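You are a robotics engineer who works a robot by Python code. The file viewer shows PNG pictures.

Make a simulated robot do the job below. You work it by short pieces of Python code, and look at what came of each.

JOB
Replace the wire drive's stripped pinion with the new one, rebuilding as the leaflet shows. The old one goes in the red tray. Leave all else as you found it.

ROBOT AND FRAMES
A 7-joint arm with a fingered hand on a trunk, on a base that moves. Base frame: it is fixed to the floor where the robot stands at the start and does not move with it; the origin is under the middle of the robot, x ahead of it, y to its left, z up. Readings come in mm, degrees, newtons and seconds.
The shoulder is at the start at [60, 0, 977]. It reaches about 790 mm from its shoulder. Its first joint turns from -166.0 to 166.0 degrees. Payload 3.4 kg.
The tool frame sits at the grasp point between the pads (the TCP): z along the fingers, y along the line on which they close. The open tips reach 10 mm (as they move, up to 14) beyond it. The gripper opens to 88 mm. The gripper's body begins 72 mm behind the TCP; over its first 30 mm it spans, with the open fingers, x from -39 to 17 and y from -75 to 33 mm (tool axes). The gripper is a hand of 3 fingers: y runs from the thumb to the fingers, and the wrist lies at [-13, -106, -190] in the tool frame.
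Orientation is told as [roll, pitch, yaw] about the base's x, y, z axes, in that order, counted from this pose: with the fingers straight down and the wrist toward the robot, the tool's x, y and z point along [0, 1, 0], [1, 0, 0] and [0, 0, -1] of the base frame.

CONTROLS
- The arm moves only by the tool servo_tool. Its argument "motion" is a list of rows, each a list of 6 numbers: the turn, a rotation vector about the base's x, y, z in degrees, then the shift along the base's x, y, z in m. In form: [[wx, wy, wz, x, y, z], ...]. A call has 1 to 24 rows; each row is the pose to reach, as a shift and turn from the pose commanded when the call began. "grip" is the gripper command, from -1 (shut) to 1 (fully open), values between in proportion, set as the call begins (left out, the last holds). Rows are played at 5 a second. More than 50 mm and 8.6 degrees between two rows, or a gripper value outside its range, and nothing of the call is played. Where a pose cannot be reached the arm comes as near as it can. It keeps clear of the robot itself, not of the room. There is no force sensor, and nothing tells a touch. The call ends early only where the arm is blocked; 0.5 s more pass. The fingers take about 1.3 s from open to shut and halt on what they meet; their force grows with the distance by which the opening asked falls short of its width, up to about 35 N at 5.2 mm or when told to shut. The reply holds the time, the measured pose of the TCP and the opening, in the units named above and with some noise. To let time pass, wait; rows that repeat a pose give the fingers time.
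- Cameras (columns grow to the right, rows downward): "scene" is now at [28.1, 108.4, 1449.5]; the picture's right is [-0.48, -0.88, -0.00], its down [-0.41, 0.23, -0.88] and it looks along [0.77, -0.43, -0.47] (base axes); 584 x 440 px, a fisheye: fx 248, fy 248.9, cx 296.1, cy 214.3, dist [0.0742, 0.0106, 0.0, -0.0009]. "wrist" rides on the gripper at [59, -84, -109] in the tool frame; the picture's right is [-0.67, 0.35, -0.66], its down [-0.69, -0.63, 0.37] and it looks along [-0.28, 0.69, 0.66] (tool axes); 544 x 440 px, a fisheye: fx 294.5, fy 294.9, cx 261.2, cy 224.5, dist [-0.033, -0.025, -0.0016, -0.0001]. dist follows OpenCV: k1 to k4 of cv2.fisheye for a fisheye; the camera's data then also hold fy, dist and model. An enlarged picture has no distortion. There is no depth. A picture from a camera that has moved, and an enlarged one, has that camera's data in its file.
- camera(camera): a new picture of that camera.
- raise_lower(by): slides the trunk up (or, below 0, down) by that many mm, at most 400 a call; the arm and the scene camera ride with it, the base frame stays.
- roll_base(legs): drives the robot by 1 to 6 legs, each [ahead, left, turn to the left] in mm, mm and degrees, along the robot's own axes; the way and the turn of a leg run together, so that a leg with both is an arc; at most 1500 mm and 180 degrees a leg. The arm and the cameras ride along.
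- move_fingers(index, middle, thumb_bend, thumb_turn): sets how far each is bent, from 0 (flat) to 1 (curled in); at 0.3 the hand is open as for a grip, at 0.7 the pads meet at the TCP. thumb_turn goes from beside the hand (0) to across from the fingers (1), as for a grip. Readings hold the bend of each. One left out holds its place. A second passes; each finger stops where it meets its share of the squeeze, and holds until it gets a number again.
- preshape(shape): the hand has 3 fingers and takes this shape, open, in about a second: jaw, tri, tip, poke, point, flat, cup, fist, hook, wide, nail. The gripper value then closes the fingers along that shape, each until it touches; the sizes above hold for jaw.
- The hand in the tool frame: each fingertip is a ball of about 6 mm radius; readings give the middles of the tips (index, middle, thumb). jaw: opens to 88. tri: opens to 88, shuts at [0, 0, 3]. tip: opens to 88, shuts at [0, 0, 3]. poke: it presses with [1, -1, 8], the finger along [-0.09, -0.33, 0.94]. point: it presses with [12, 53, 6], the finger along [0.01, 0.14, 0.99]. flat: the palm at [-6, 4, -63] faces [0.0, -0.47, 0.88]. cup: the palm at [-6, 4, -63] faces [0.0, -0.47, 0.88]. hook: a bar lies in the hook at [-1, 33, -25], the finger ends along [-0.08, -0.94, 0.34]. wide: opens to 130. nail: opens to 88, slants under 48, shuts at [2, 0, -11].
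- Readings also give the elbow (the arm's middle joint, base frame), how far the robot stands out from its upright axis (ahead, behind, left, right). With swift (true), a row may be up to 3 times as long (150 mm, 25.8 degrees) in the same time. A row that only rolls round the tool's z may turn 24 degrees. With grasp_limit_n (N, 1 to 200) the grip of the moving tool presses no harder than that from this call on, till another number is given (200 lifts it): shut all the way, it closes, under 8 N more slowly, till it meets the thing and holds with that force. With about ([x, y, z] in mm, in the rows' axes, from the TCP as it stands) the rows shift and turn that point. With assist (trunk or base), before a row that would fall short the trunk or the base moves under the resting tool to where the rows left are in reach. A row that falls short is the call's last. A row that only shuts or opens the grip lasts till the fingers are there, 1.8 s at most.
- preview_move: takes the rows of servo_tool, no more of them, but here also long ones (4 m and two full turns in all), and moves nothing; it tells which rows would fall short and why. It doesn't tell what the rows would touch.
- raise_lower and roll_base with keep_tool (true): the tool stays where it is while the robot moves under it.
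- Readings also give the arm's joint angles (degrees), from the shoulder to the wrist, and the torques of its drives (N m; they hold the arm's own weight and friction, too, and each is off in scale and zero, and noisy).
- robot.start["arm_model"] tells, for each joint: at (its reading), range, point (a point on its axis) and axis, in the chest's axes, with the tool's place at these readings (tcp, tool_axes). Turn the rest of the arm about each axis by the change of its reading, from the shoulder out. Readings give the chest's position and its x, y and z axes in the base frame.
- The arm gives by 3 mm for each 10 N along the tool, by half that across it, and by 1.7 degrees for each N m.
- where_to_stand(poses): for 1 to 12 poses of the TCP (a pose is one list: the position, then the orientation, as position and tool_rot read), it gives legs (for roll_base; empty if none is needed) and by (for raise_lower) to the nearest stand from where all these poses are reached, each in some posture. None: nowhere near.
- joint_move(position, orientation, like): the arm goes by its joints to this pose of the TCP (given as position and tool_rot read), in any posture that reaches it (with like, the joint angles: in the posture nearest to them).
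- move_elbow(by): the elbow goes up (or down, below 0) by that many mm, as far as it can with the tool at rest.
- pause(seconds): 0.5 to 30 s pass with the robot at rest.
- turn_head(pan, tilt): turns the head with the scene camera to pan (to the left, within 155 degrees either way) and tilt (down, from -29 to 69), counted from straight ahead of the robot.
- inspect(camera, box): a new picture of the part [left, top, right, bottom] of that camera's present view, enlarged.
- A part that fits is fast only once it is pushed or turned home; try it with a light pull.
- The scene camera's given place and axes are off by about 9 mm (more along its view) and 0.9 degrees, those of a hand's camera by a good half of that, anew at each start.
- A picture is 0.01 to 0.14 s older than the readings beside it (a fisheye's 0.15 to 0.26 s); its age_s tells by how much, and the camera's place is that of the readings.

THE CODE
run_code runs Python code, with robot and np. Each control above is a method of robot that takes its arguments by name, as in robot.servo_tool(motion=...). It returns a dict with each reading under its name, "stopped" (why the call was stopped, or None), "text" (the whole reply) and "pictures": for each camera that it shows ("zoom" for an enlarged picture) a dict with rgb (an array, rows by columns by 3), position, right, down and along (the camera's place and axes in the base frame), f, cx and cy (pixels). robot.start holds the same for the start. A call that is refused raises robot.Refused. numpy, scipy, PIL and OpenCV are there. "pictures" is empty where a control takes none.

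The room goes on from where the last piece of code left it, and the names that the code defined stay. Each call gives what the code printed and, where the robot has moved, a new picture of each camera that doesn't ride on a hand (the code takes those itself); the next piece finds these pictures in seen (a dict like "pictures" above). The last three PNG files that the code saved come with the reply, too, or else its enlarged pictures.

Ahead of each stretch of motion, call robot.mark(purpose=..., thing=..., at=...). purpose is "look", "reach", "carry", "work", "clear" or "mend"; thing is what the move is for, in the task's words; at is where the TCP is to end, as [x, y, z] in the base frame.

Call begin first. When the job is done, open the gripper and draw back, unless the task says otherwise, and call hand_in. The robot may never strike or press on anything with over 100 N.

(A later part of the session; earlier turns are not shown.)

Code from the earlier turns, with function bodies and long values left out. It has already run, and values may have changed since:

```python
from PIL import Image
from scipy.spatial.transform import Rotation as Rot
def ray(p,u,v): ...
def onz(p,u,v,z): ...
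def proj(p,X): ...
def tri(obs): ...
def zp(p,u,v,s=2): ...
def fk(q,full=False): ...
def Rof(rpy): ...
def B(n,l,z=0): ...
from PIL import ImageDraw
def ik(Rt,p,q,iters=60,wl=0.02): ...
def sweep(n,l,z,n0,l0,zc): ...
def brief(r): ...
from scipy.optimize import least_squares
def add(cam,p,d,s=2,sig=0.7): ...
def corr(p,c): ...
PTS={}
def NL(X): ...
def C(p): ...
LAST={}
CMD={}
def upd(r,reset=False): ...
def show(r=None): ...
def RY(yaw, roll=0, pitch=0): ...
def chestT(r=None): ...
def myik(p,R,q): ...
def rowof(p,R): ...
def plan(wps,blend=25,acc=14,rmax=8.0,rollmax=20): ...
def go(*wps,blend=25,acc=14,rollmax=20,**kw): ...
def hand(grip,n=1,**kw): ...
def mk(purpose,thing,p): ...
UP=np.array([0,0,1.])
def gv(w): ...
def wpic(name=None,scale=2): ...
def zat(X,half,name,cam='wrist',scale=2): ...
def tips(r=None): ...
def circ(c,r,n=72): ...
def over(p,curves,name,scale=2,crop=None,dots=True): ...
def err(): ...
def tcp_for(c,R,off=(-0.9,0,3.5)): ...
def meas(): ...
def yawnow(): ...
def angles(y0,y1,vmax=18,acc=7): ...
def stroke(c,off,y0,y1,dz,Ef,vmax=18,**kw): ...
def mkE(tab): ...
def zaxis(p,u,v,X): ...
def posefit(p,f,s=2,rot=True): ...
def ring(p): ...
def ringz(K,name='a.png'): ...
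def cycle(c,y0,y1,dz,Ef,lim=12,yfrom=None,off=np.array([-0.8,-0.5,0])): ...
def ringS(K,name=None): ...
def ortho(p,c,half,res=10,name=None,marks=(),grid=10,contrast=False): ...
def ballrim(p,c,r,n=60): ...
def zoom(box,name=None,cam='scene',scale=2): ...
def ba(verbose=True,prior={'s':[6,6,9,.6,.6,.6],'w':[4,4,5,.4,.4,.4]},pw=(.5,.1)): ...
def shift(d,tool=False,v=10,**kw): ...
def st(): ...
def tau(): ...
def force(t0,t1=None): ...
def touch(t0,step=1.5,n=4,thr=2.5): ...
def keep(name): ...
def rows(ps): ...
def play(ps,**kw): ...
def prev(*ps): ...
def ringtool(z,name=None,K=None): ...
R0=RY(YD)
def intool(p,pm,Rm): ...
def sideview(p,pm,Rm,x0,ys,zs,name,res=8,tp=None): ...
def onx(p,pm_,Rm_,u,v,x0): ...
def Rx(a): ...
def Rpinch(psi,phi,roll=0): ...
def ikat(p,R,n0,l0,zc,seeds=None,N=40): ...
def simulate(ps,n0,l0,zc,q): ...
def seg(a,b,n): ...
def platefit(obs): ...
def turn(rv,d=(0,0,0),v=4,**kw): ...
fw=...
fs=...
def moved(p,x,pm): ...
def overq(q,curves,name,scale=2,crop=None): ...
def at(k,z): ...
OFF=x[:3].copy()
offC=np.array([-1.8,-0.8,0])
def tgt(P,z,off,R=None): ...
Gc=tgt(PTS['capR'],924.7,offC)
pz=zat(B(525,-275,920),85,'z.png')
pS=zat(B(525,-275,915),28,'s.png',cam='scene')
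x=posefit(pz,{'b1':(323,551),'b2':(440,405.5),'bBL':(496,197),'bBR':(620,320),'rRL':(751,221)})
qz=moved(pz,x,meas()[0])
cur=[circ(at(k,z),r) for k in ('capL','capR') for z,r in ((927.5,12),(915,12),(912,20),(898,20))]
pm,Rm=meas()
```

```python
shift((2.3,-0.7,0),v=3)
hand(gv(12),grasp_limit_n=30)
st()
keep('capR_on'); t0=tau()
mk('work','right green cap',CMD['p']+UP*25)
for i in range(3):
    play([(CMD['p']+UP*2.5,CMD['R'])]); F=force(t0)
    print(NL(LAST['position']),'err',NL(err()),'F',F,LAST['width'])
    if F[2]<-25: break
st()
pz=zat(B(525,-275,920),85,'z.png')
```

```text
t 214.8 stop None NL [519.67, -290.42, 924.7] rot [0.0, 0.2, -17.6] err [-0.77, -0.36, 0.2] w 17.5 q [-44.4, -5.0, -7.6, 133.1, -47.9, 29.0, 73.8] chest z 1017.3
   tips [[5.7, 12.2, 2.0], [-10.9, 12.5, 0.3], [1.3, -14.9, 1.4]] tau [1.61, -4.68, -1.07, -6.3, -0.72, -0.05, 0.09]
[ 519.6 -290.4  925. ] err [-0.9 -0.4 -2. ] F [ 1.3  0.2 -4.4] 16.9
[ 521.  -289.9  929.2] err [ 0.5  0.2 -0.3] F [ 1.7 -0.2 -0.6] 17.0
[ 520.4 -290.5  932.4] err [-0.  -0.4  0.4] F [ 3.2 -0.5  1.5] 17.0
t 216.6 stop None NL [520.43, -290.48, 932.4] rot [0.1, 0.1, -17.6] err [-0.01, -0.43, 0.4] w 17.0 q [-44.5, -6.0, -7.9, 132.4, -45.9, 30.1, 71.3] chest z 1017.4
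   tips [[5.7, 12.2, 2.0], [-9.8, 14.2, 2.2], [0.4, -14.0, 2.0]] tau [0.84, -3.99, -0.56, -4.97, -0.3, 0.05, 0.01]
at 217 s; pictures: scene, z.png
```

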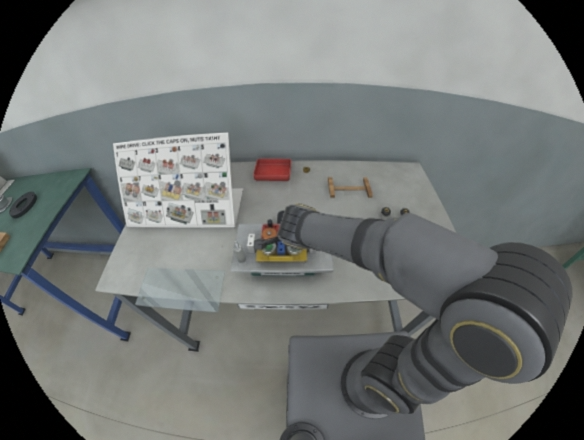

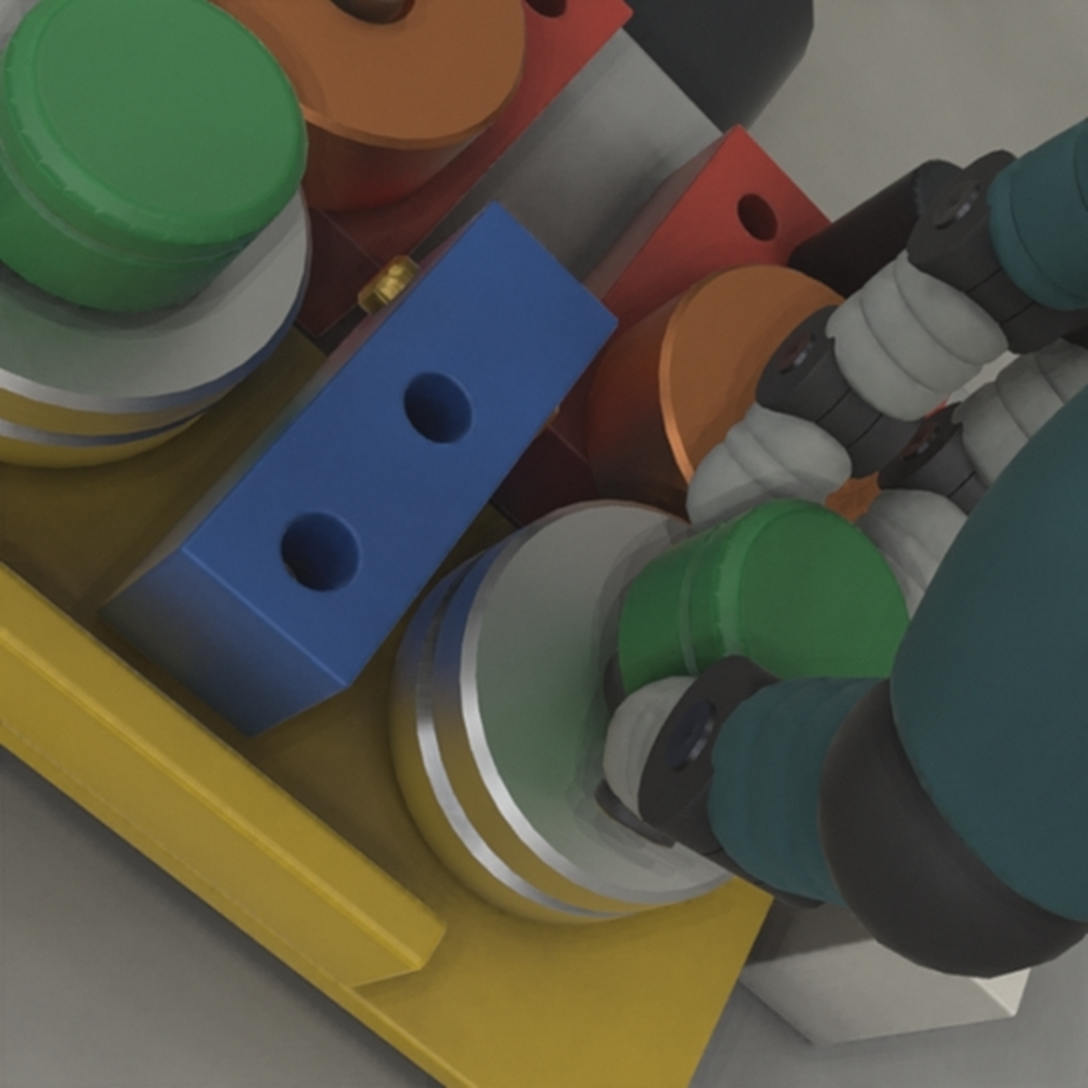

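```python
mk('carry','right green cap',B(640,-620,832))
shift((0,0,38),v=14)
st()
pz=zat(B(525,-275,920),85,'z.png')
pc=zat(meas()[0],50,'c.png')
pm,Rm=meas()
cT=intool(pc,pm,Rm)
def tcirc(c,r,rv=(0,0,0),n=72):
    a=np.linspace(0,2*np.pi,n+1); return np.array(c)+np.stack([r*np.cos(a),r*np.sin(a),0*a],1)@Rot.from_rotvec(np.radians(rv)).as_matrix().T
overq(cT,[tcirc((-1.8,-.8,-2.6),12),tcirc((-1.8,-.8,9.9),12)],'c.png')
```

```text
t 217.9 stop None NL [520.94, -290.42, 970.0] rot [0.0, 0.1, -17.6] err [0.5, -0.36, 0.0] w 16.7 q [-45.4, -10.1, -8.4, 128.7, -39.0, 36.4, 62.6] chest z 1017.3
   tips [[3.6, 13.1, 3.3], [-9.8, 14.2, 2.2], [0.4, -14.0, 2.0]] tau [0.39, -3.89, 0.17, -5.23, -0.11, -0.15, 0.04]
at 218 s; pictures: scene, z.png, c.png
```

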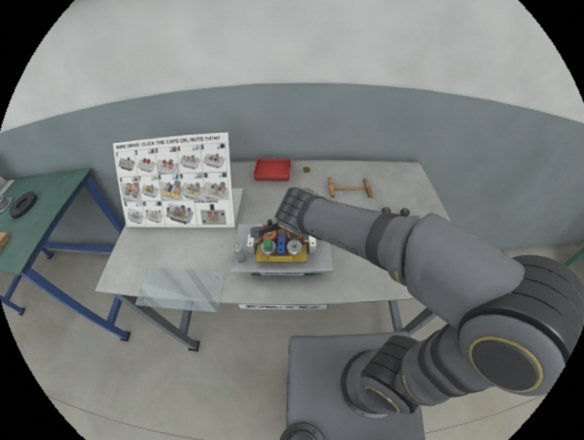

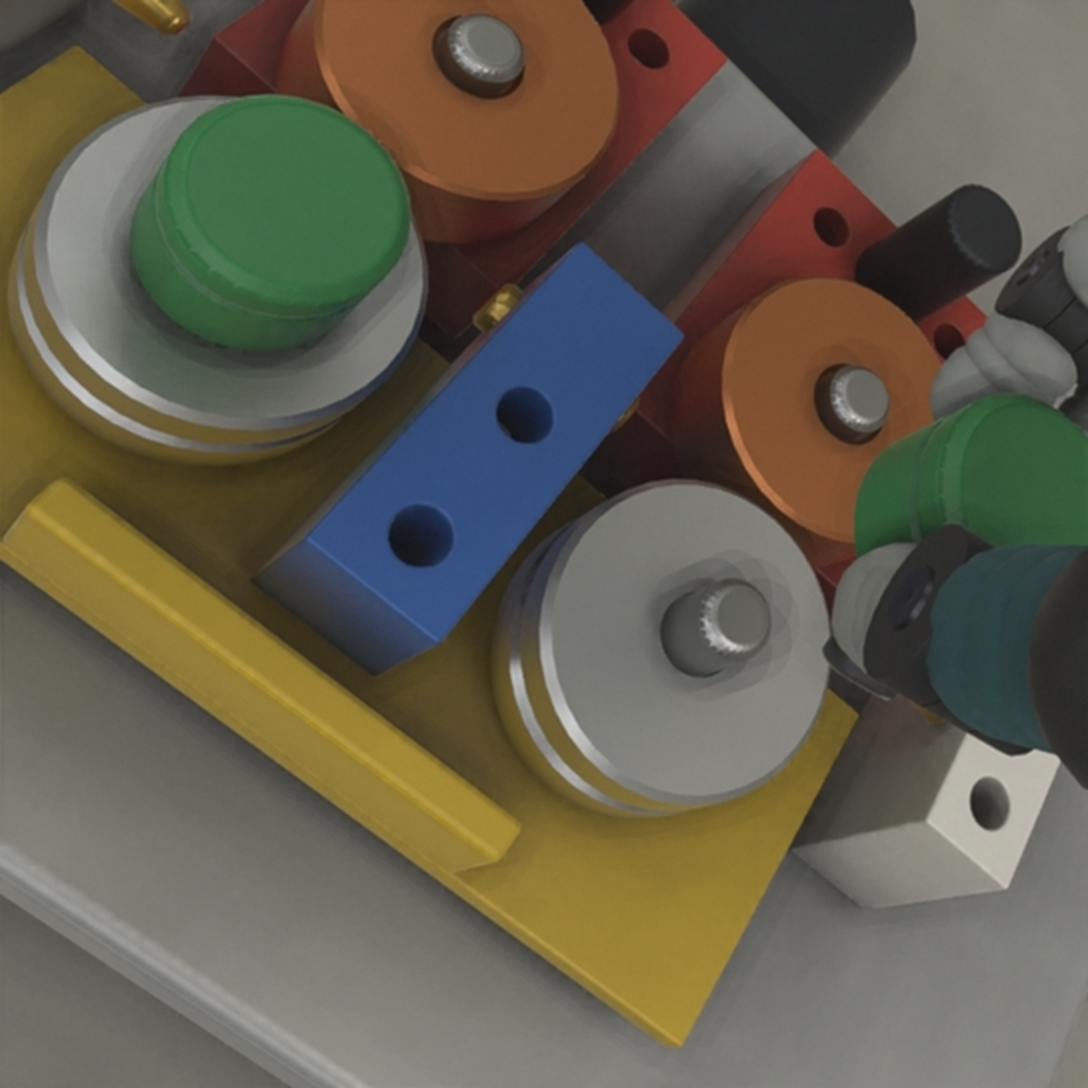

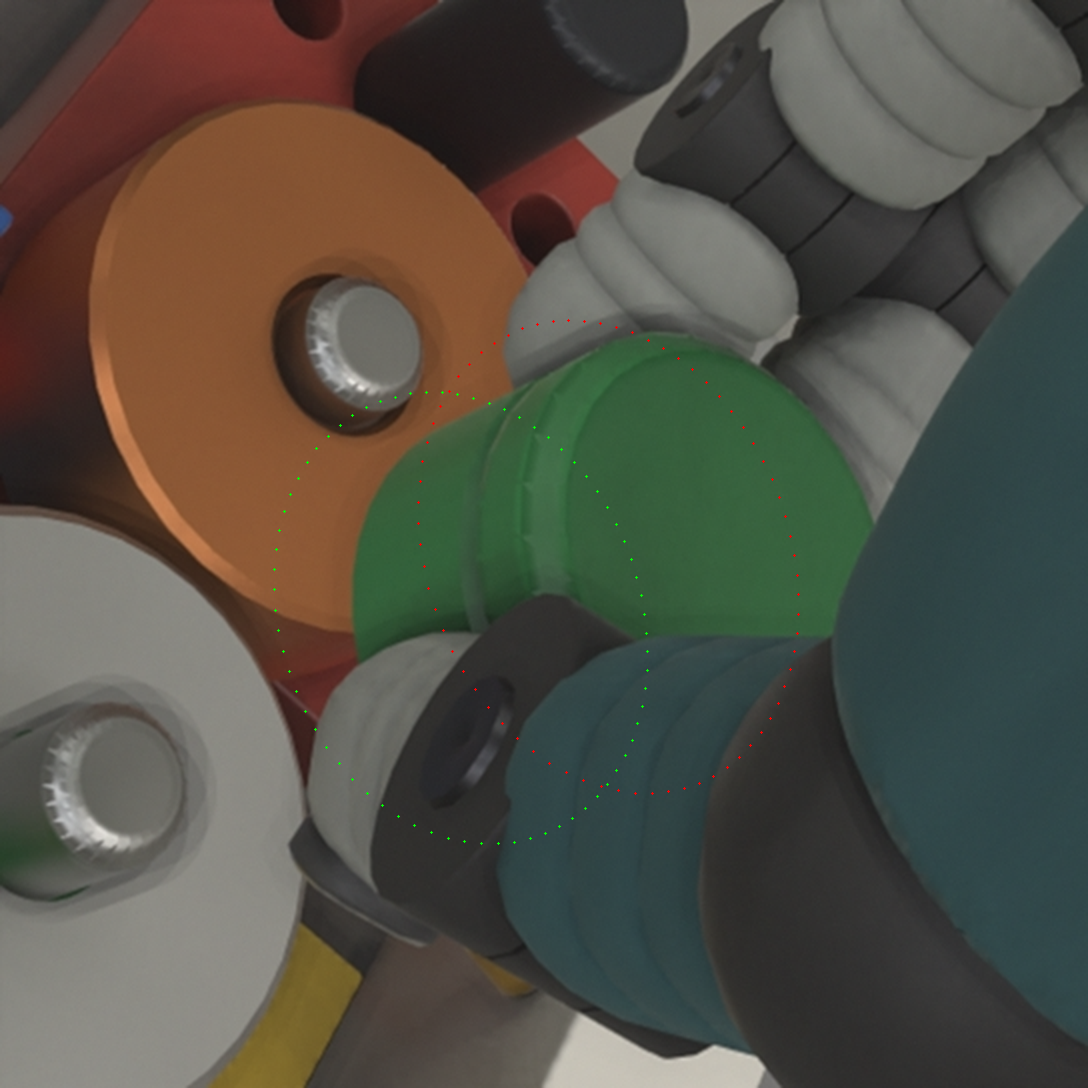

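```python
def cdist(q,c,uv):
    P=proj(q,c)*2+.5; out=[]
    A=P[:-1];D=P[1:]-A
    for p in np.array(uv,float):
        t=np.clip(((p-A)*D).sum(1)/(D*D).sum(1),0,1); e=p-(A+t[:,None]*D); d=np.linalg.norm(e,axis=1); i=d.argmin()
        out.append(d[i]*np.sign(D[i,0]*e[i,1]-D[i,1]*e[i,0]))
    return np.array(out)
def cyl(x,d,r,down=1):
    Rr=Rot.from_rotvec(np.radians([x[3],x[4],0])).as_matrix()
    return tcirc(np.array(x[:3])+Rr@np.array([0,0,d*down]),r,(x[3],x[4],0),144)
def cylfit(q,rings,x0,down=1,sp=(5,5,5,10,10),name=None):
    def res(x): return np.concatenate([cdist(q,cyl(x,d,r,down),uv)/1.5 for d,r,uv in rings]+[(x-x0)/np.array(sp)])
    s=least_squares(res,np.array(x0,float),diff_step=None,x_scale=1.0)
    sd=np.sqrt(np.diag(np.linalg.pinv(s.jac.T@s.jac)))
    print('cyl',np.round(s.x,2).tolist(),'sd',np.round(sd,2).tolist(),'res',np.round(s.fun[:-5]*1.5,1).tolist())
    if name: overq(q,[cyl(s.x,d,r,down)[::2] for d,r,_ in rings],name)
    return s.x
x=posefit(pz,{'b1':(421,535),'b2':(524.5,414.5),'bBL':(582,242),'bBR':(683,337),'rRL':(831,227),'pL':(487,44),'pR':(862,398),'yFR':(679,1045),'wR1':(989,803)})
qz=moved(pz,x,meas()[0])
overq(qz,[circ(at('capL',z),r) for z,r in ((928.6,10.5),(927.3,12),(923,12),(914.8,12))]+[circ(at('capR',z),r) for z,r in ((913,5),(923,5),(924.5,3.7))],'a.png')
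xc=cylfit(cT,[(0,10.5,[(567,510),(580,430),(620,370),(670,347)]),(1.3,12,[(700,335),(760,365),(820,430),(865,505)]),(13.8,12,[(354,590),(365,515),(400,460)])],np.array([-1.8,-.8,-4,0,0]),name='c.png')
```

```text
true-reading [0.6, 0.79, -2.48] [-0.09, -0.2, -0.09] res [-0.4, 0.0, 0.0, -0.4, 0.7, 0.4, -0.1, -0.7, 0.1, -0.8, 0.2, 0.9, -0.4, -0.3, 0.1, 0.5, -0.2, 0.0]
cyl [-3.05, -3.46, -11.98, 4.6, 1.06] sd [0.26, 0.5, 0.64, 0.58, 0.34] res [-1.0, 1.2, 0.7, -1.5, -0.2, -1.4, 1.7, -0.1, -0.1, -1.5, 2.1]
at 218 s; pictures: a.png, c.png
```

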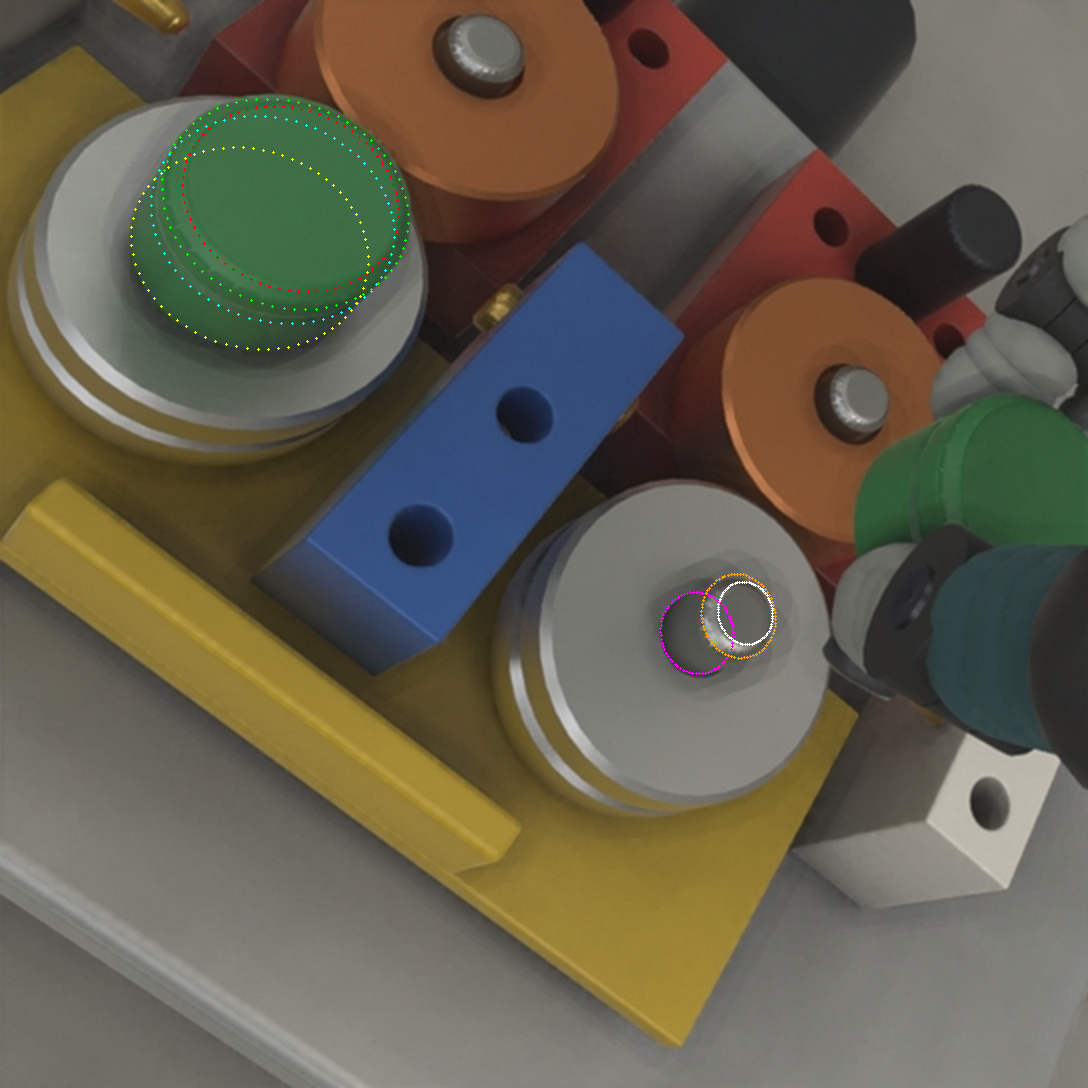

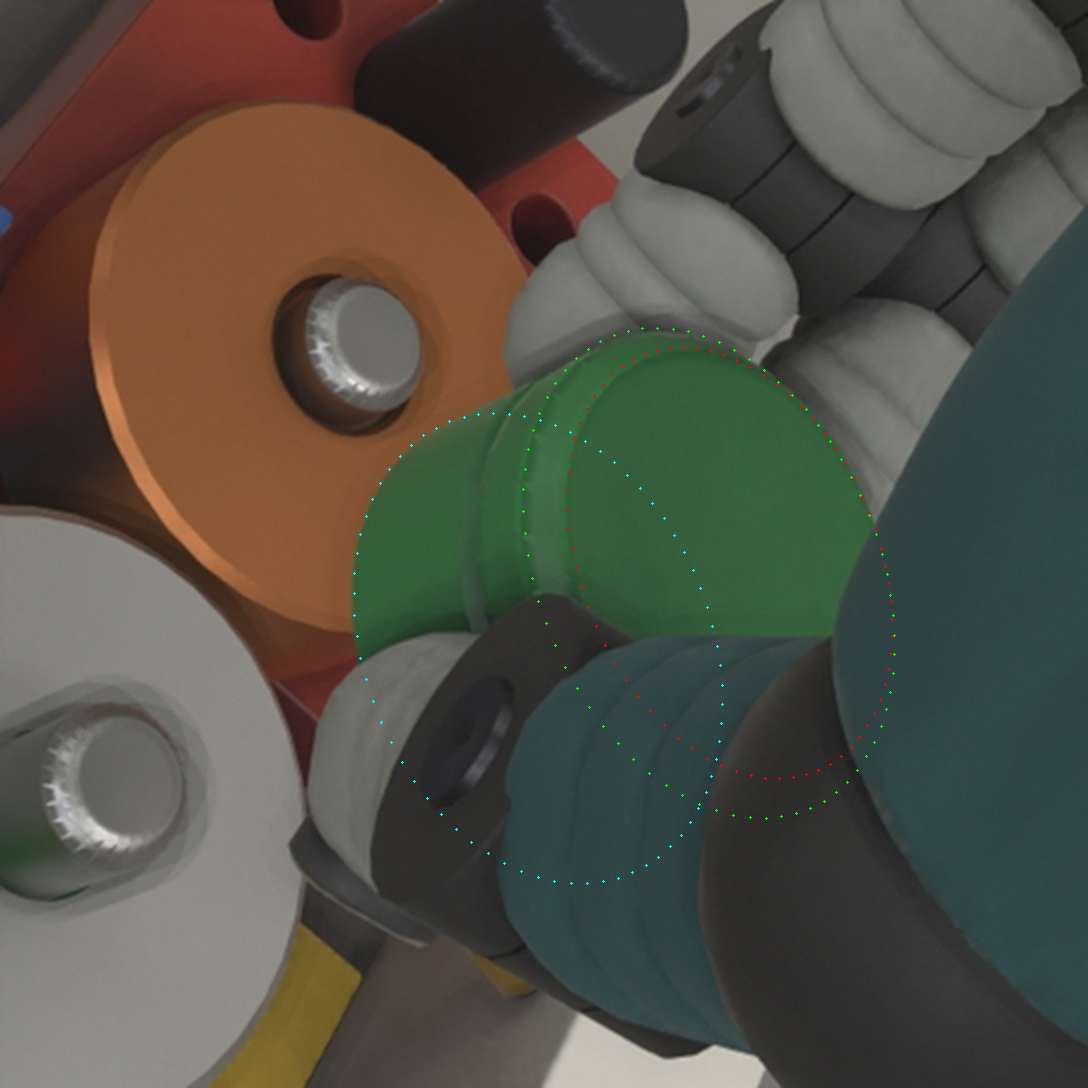

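```python
pS=zat(meas()[0],16,'s.png',cam='scene')
pm,Rm=meas()
sT=intool(pS,pm,Rm)
overq(sT,[cyl(xc,1.3,12)[::2],cyl(xc,13.8,12)[::2]]+[np.array(LAST['fingertips'])],'s.png')
```

```text
at 218 s; pictures: s.png
```

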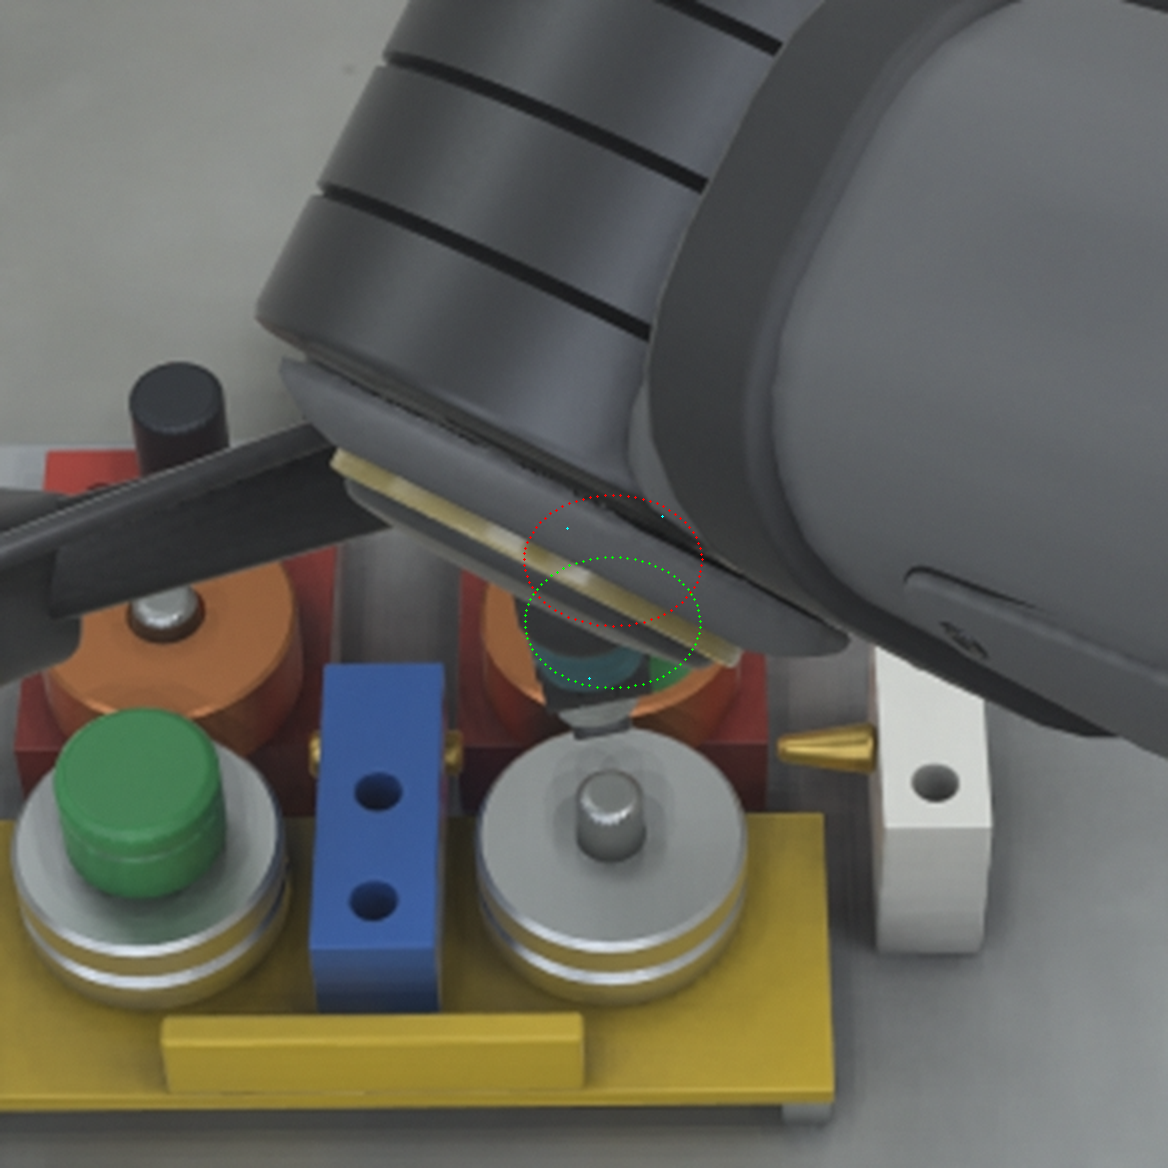

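```python
Pc=B(640,-620,829.5)
mk('carry','right green cap',Pc)
go((B(535,-400,985),R0,45),(B(640,-620,890),R0,45),(Pc,R0,22),blend=30)
st()
pc=zat(meas()[0],50,'c.png')
pm,Rm=meas(); cT=intool(pc,pm,Rm)
overq(cT,[cyl(xc,1.3,12)[::2],cyl(xc,13.8,12)[::2]],'c.png')
pS=zat(meas()[0],16,'s.png',cam='scene')
sT=intool(pS,pm,Rm)
overq(sT,[cyl(xc,1.3,12)[::2],cyl(xc,13.8,12)[::2]]+[np.array(LAST['fingertips'])],'s.png')
```

```text
t 221.5 stop None NL [640.96, -618.95, 830.1] rot [0.1, 0.1, -17.6] err [0.96, 1.05, 0.6] w 16.8 q [-117.7, -35.5, -136.9, 111.4, -27.2, 9.4, -7.2] chest z 1016.7
   tips [[2.7, 12.2, 2.5], [-9.8, 14.2, 2.2], [-1.3, -14.1, 2.3]] tau [0.26, 9.34, 2.57, -3.66, 0.05, -0.5, 0.1]
at 221 s; pictures: scene, c.png, s.png
```

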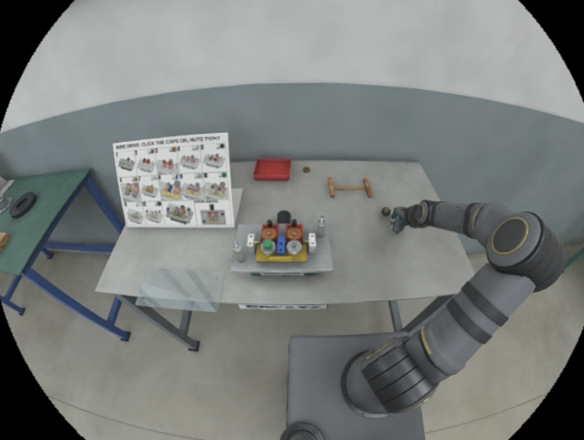

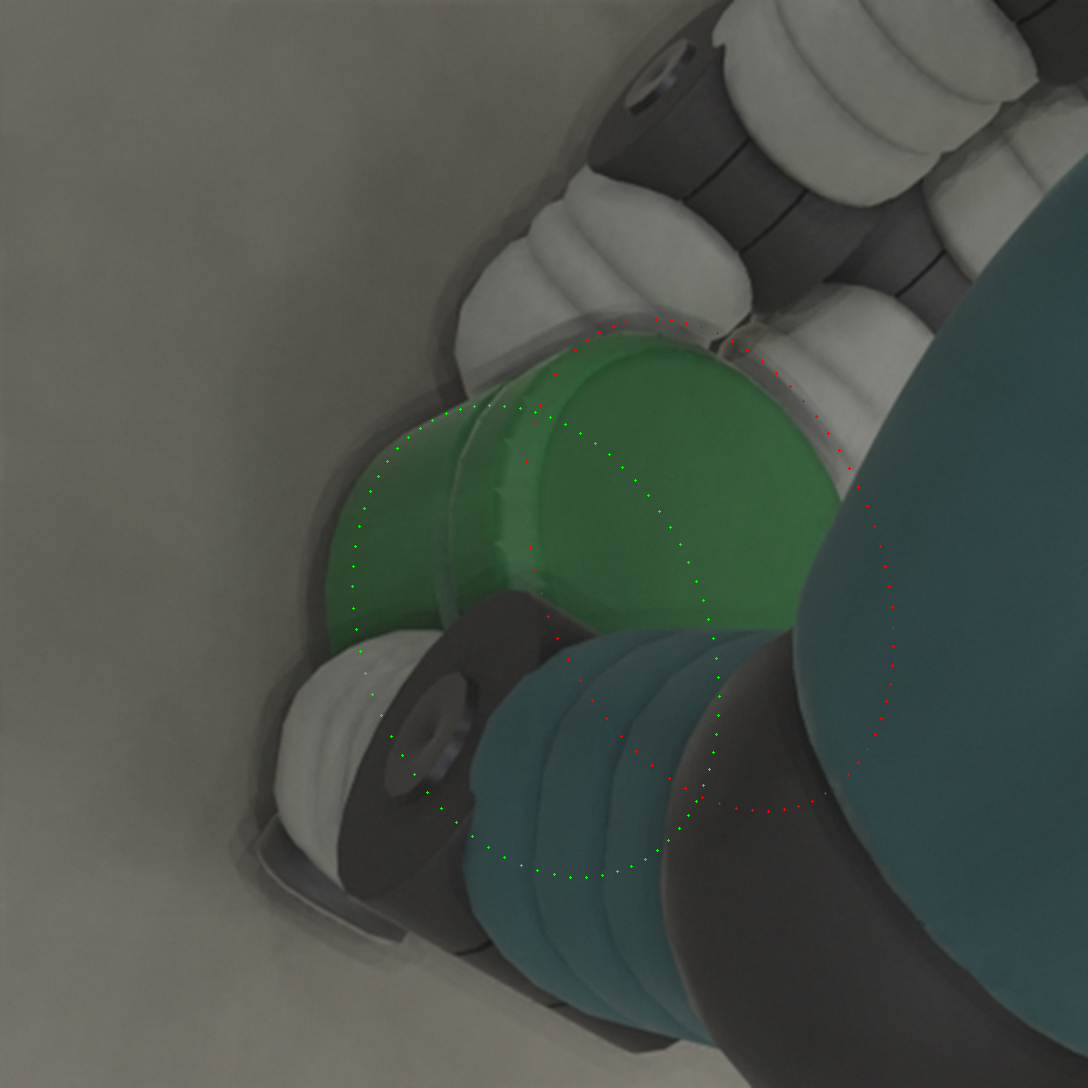

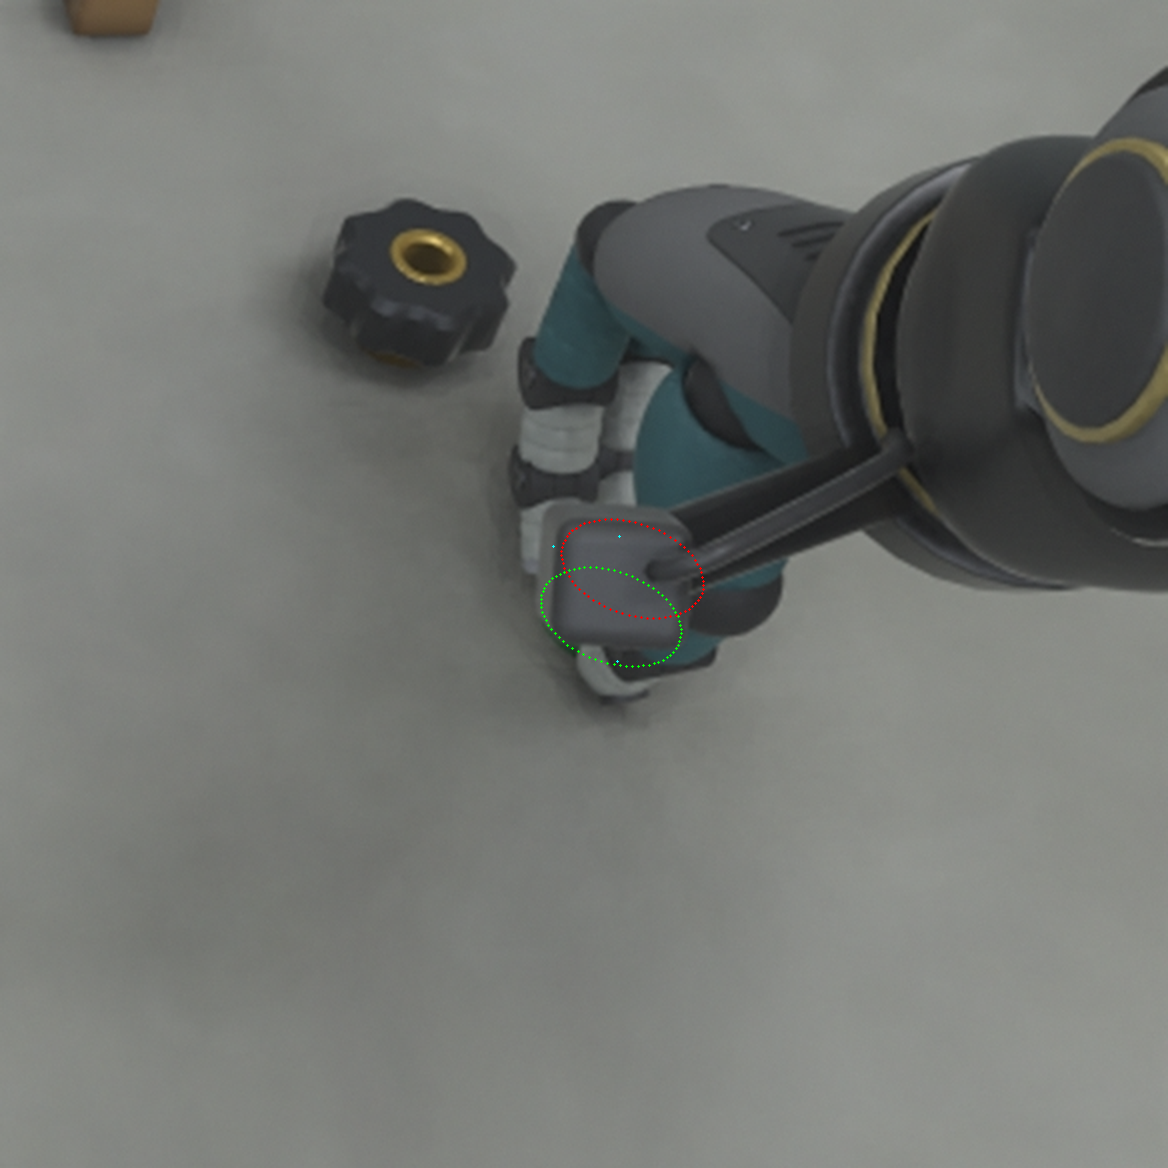

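```python
t0=tau()
touch(t0,1.5,2,2.0)
keep('capR')
mk('clear','right green cap',CMD['p']+UP*60)
for w in (19,24): 
    hand(gv(w)); print(LAST['width'])
pc=zat(meas()[0],50,'c.png')
hand(gv(37)); st()
pc2=zat(meas()[0],50,'d.png')
```

```text
z 829.2 NL [ 641.1 -619.5] err [1.1 0.5 1.2] F [ 1.4 -1.   1.9] 14.4
   z 829.5 NL [ 641.3 -619.3] err [1.3 0.7 3. ] F [-0.  -0.4  8. ] 14.1
19.8
28.4
t 227.0 stop None NL [641.47, -618.88, 828.7] rot [0.1, 0.0, -17.7] err [1.47, 1.12, 2.2] w 30.4 q [-118.0, -35.7, -137.3, 111.3, -27.3, 9.2, -7.1] chest z 1016.6
   tips [[4.9, 19.0, 1.9], [-8.9, 19.4, 2.3], [1.3, -11.2, 0.0]] tau [0.33, 7.29, 1.19, -2.09, -0.16, 0.42, 0.01]
at 227 s; pictures: scene, c.png, d.png
```

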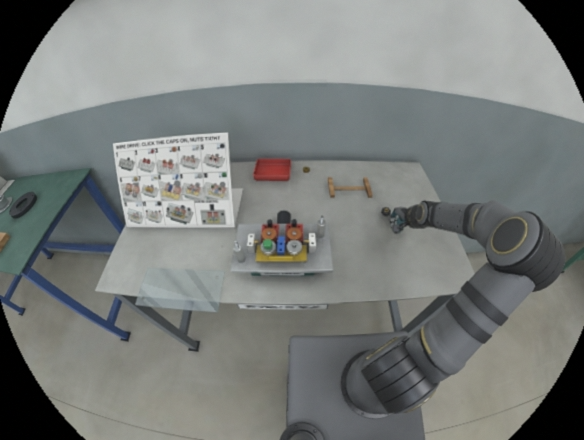

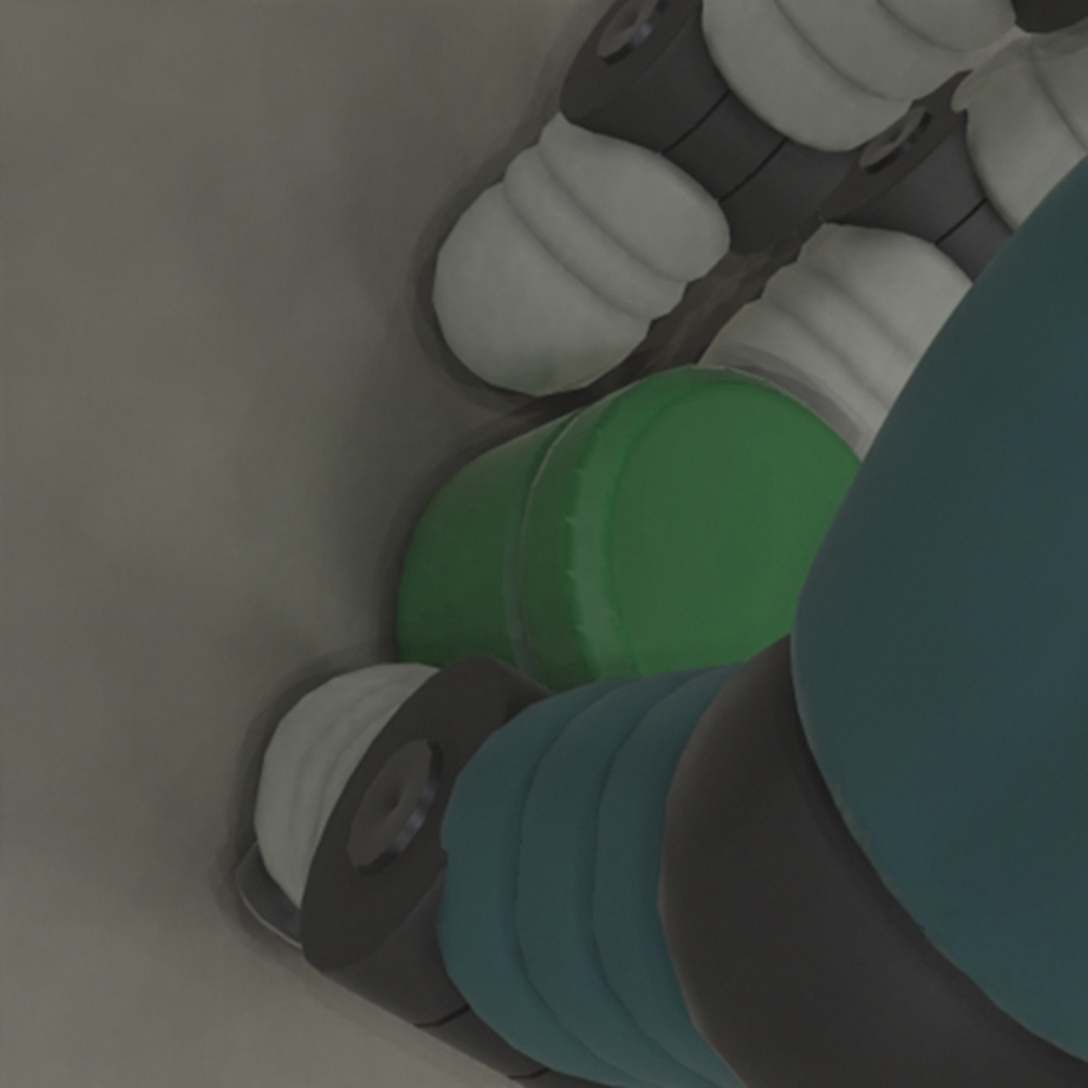

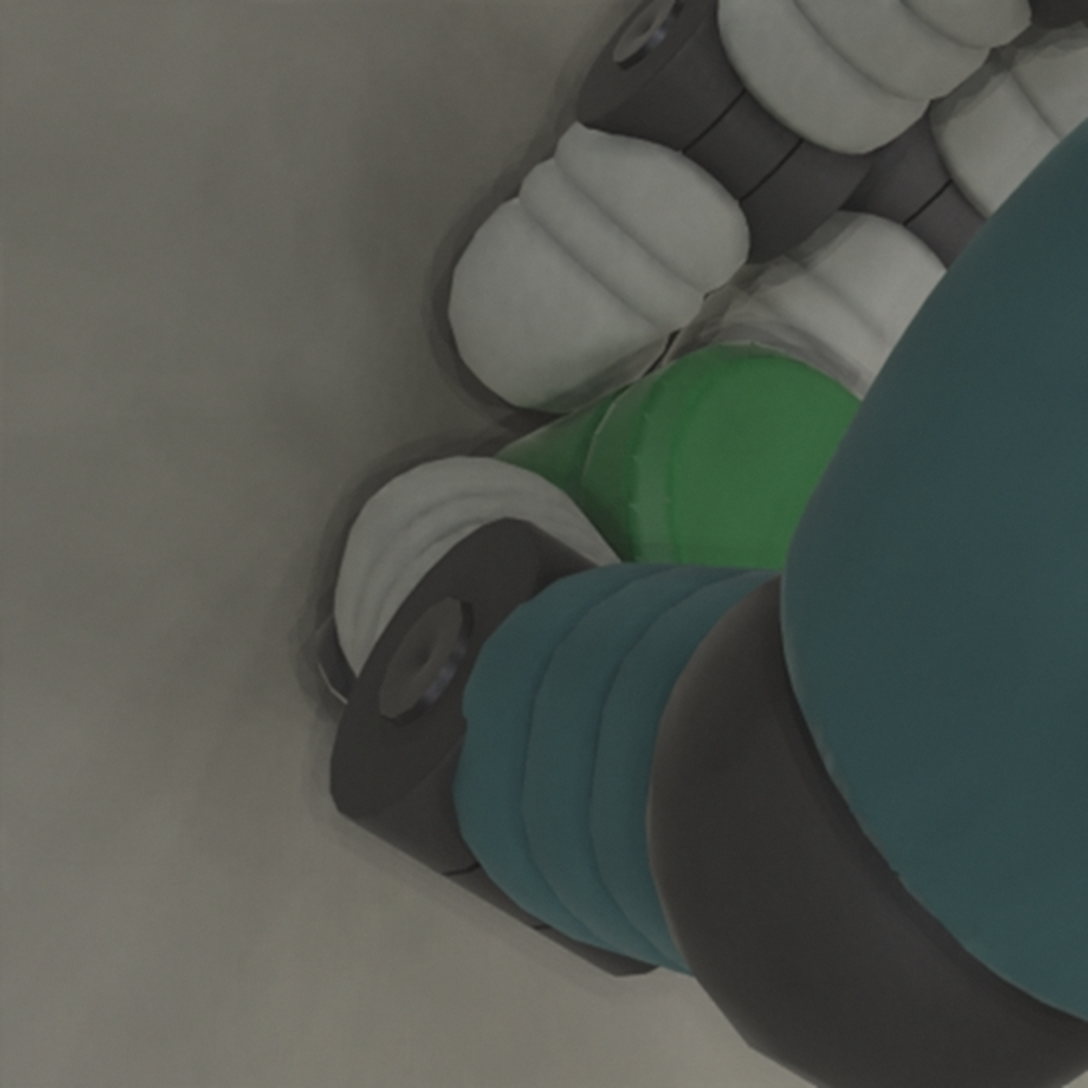

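```python
shift((0,0,5.5),v=3)
st()
pc=zat(meas()[0],60,'c.png')
pS=zat(meas()[0],16,'s.png',cam='scene')
```

```text
t 228.5 stop None NL [641.24, -620.12, 831.5] rot [0.1, 0.0, -17.6] err [1.24, -0.12, -0.5] w 38.6 q [-117.2, -35.5, -136.5, 111.2, -27.2, 9.7, -7.4] chest z 1016.6
   tips [[5.1, 24.5, 2.2], [-9.1, 25.0, 2.7], [0.2, -25.4, 2.2]] tau [0.08, 8.6, 2.67, -4.1, 0.04, -0.35, 0.11]
at 229 s; pictures: scene, c.png, s.png
```

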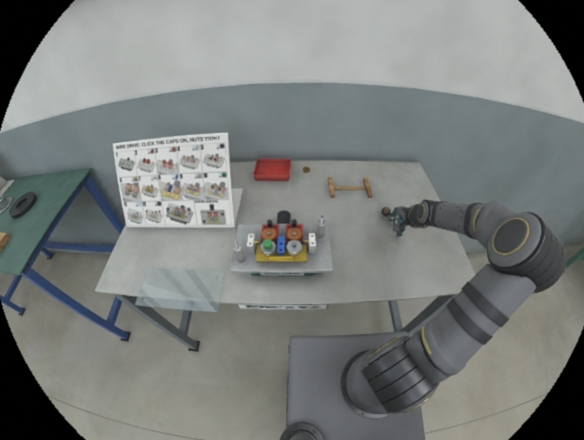

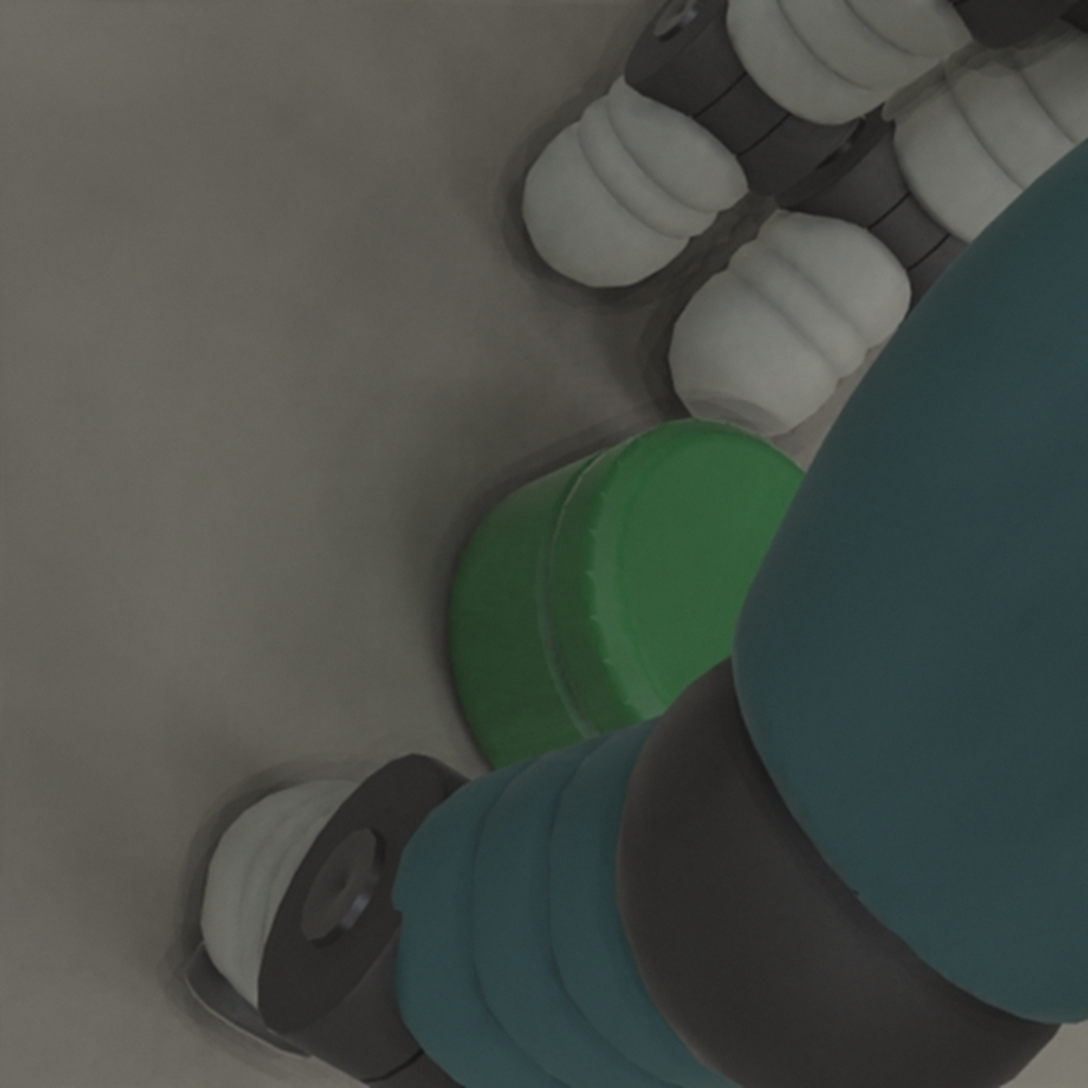

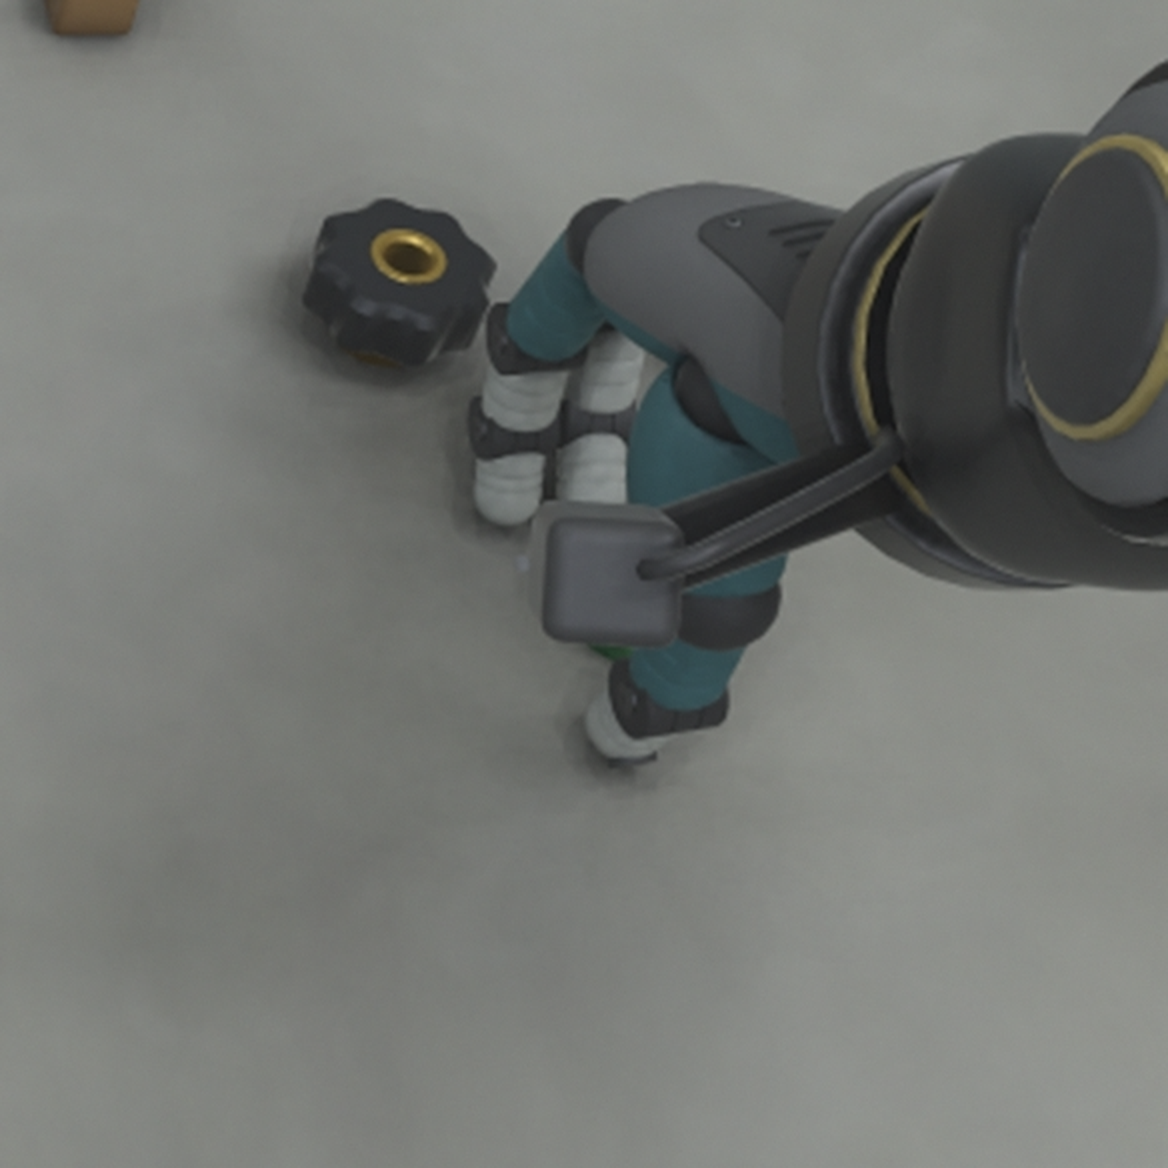

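```python
p0=CMD['p'].copy()
go((p0+UP*45,R0,25))
pk=zat(B(640,-630,825),60,'c.png'); PK={'capR':(pk,meas())}
OFF=B(-0.5,0.3,-1.2)
Gc=tgt(PTS['capL'],926.3,offC)
mk('reach','left green cap',Gc)
go((B(625,-590,930),R0,45),(B(530,-400,990),R0,45),(Gc+UP*55,R0,45),(Gc,R0,18),blend=30)
st()
pz=zat(B(525,-225,920),95,'z.png')
```

```text
t 234.3 stop None NL [522.27, -220.25, 926.3] rot [0.0, -0.2, -17.7] err [2.27, 2.28, -1.2] w 38.4 q [-44.7, 4.1, 1.8, 122.4, -48.0, 35.5, 81.2] chest z 1017.2
   tips [[5.1, 24.5, 2.2], [-9.1, 25.0, 2.7], [-1.0, -25.2, 2.7]] tau [0.8, -5.96, -0.12, -4.9, -0.14, -0.12, 0.04]
at 234 s; pictures: scene, c.png, z.png
```

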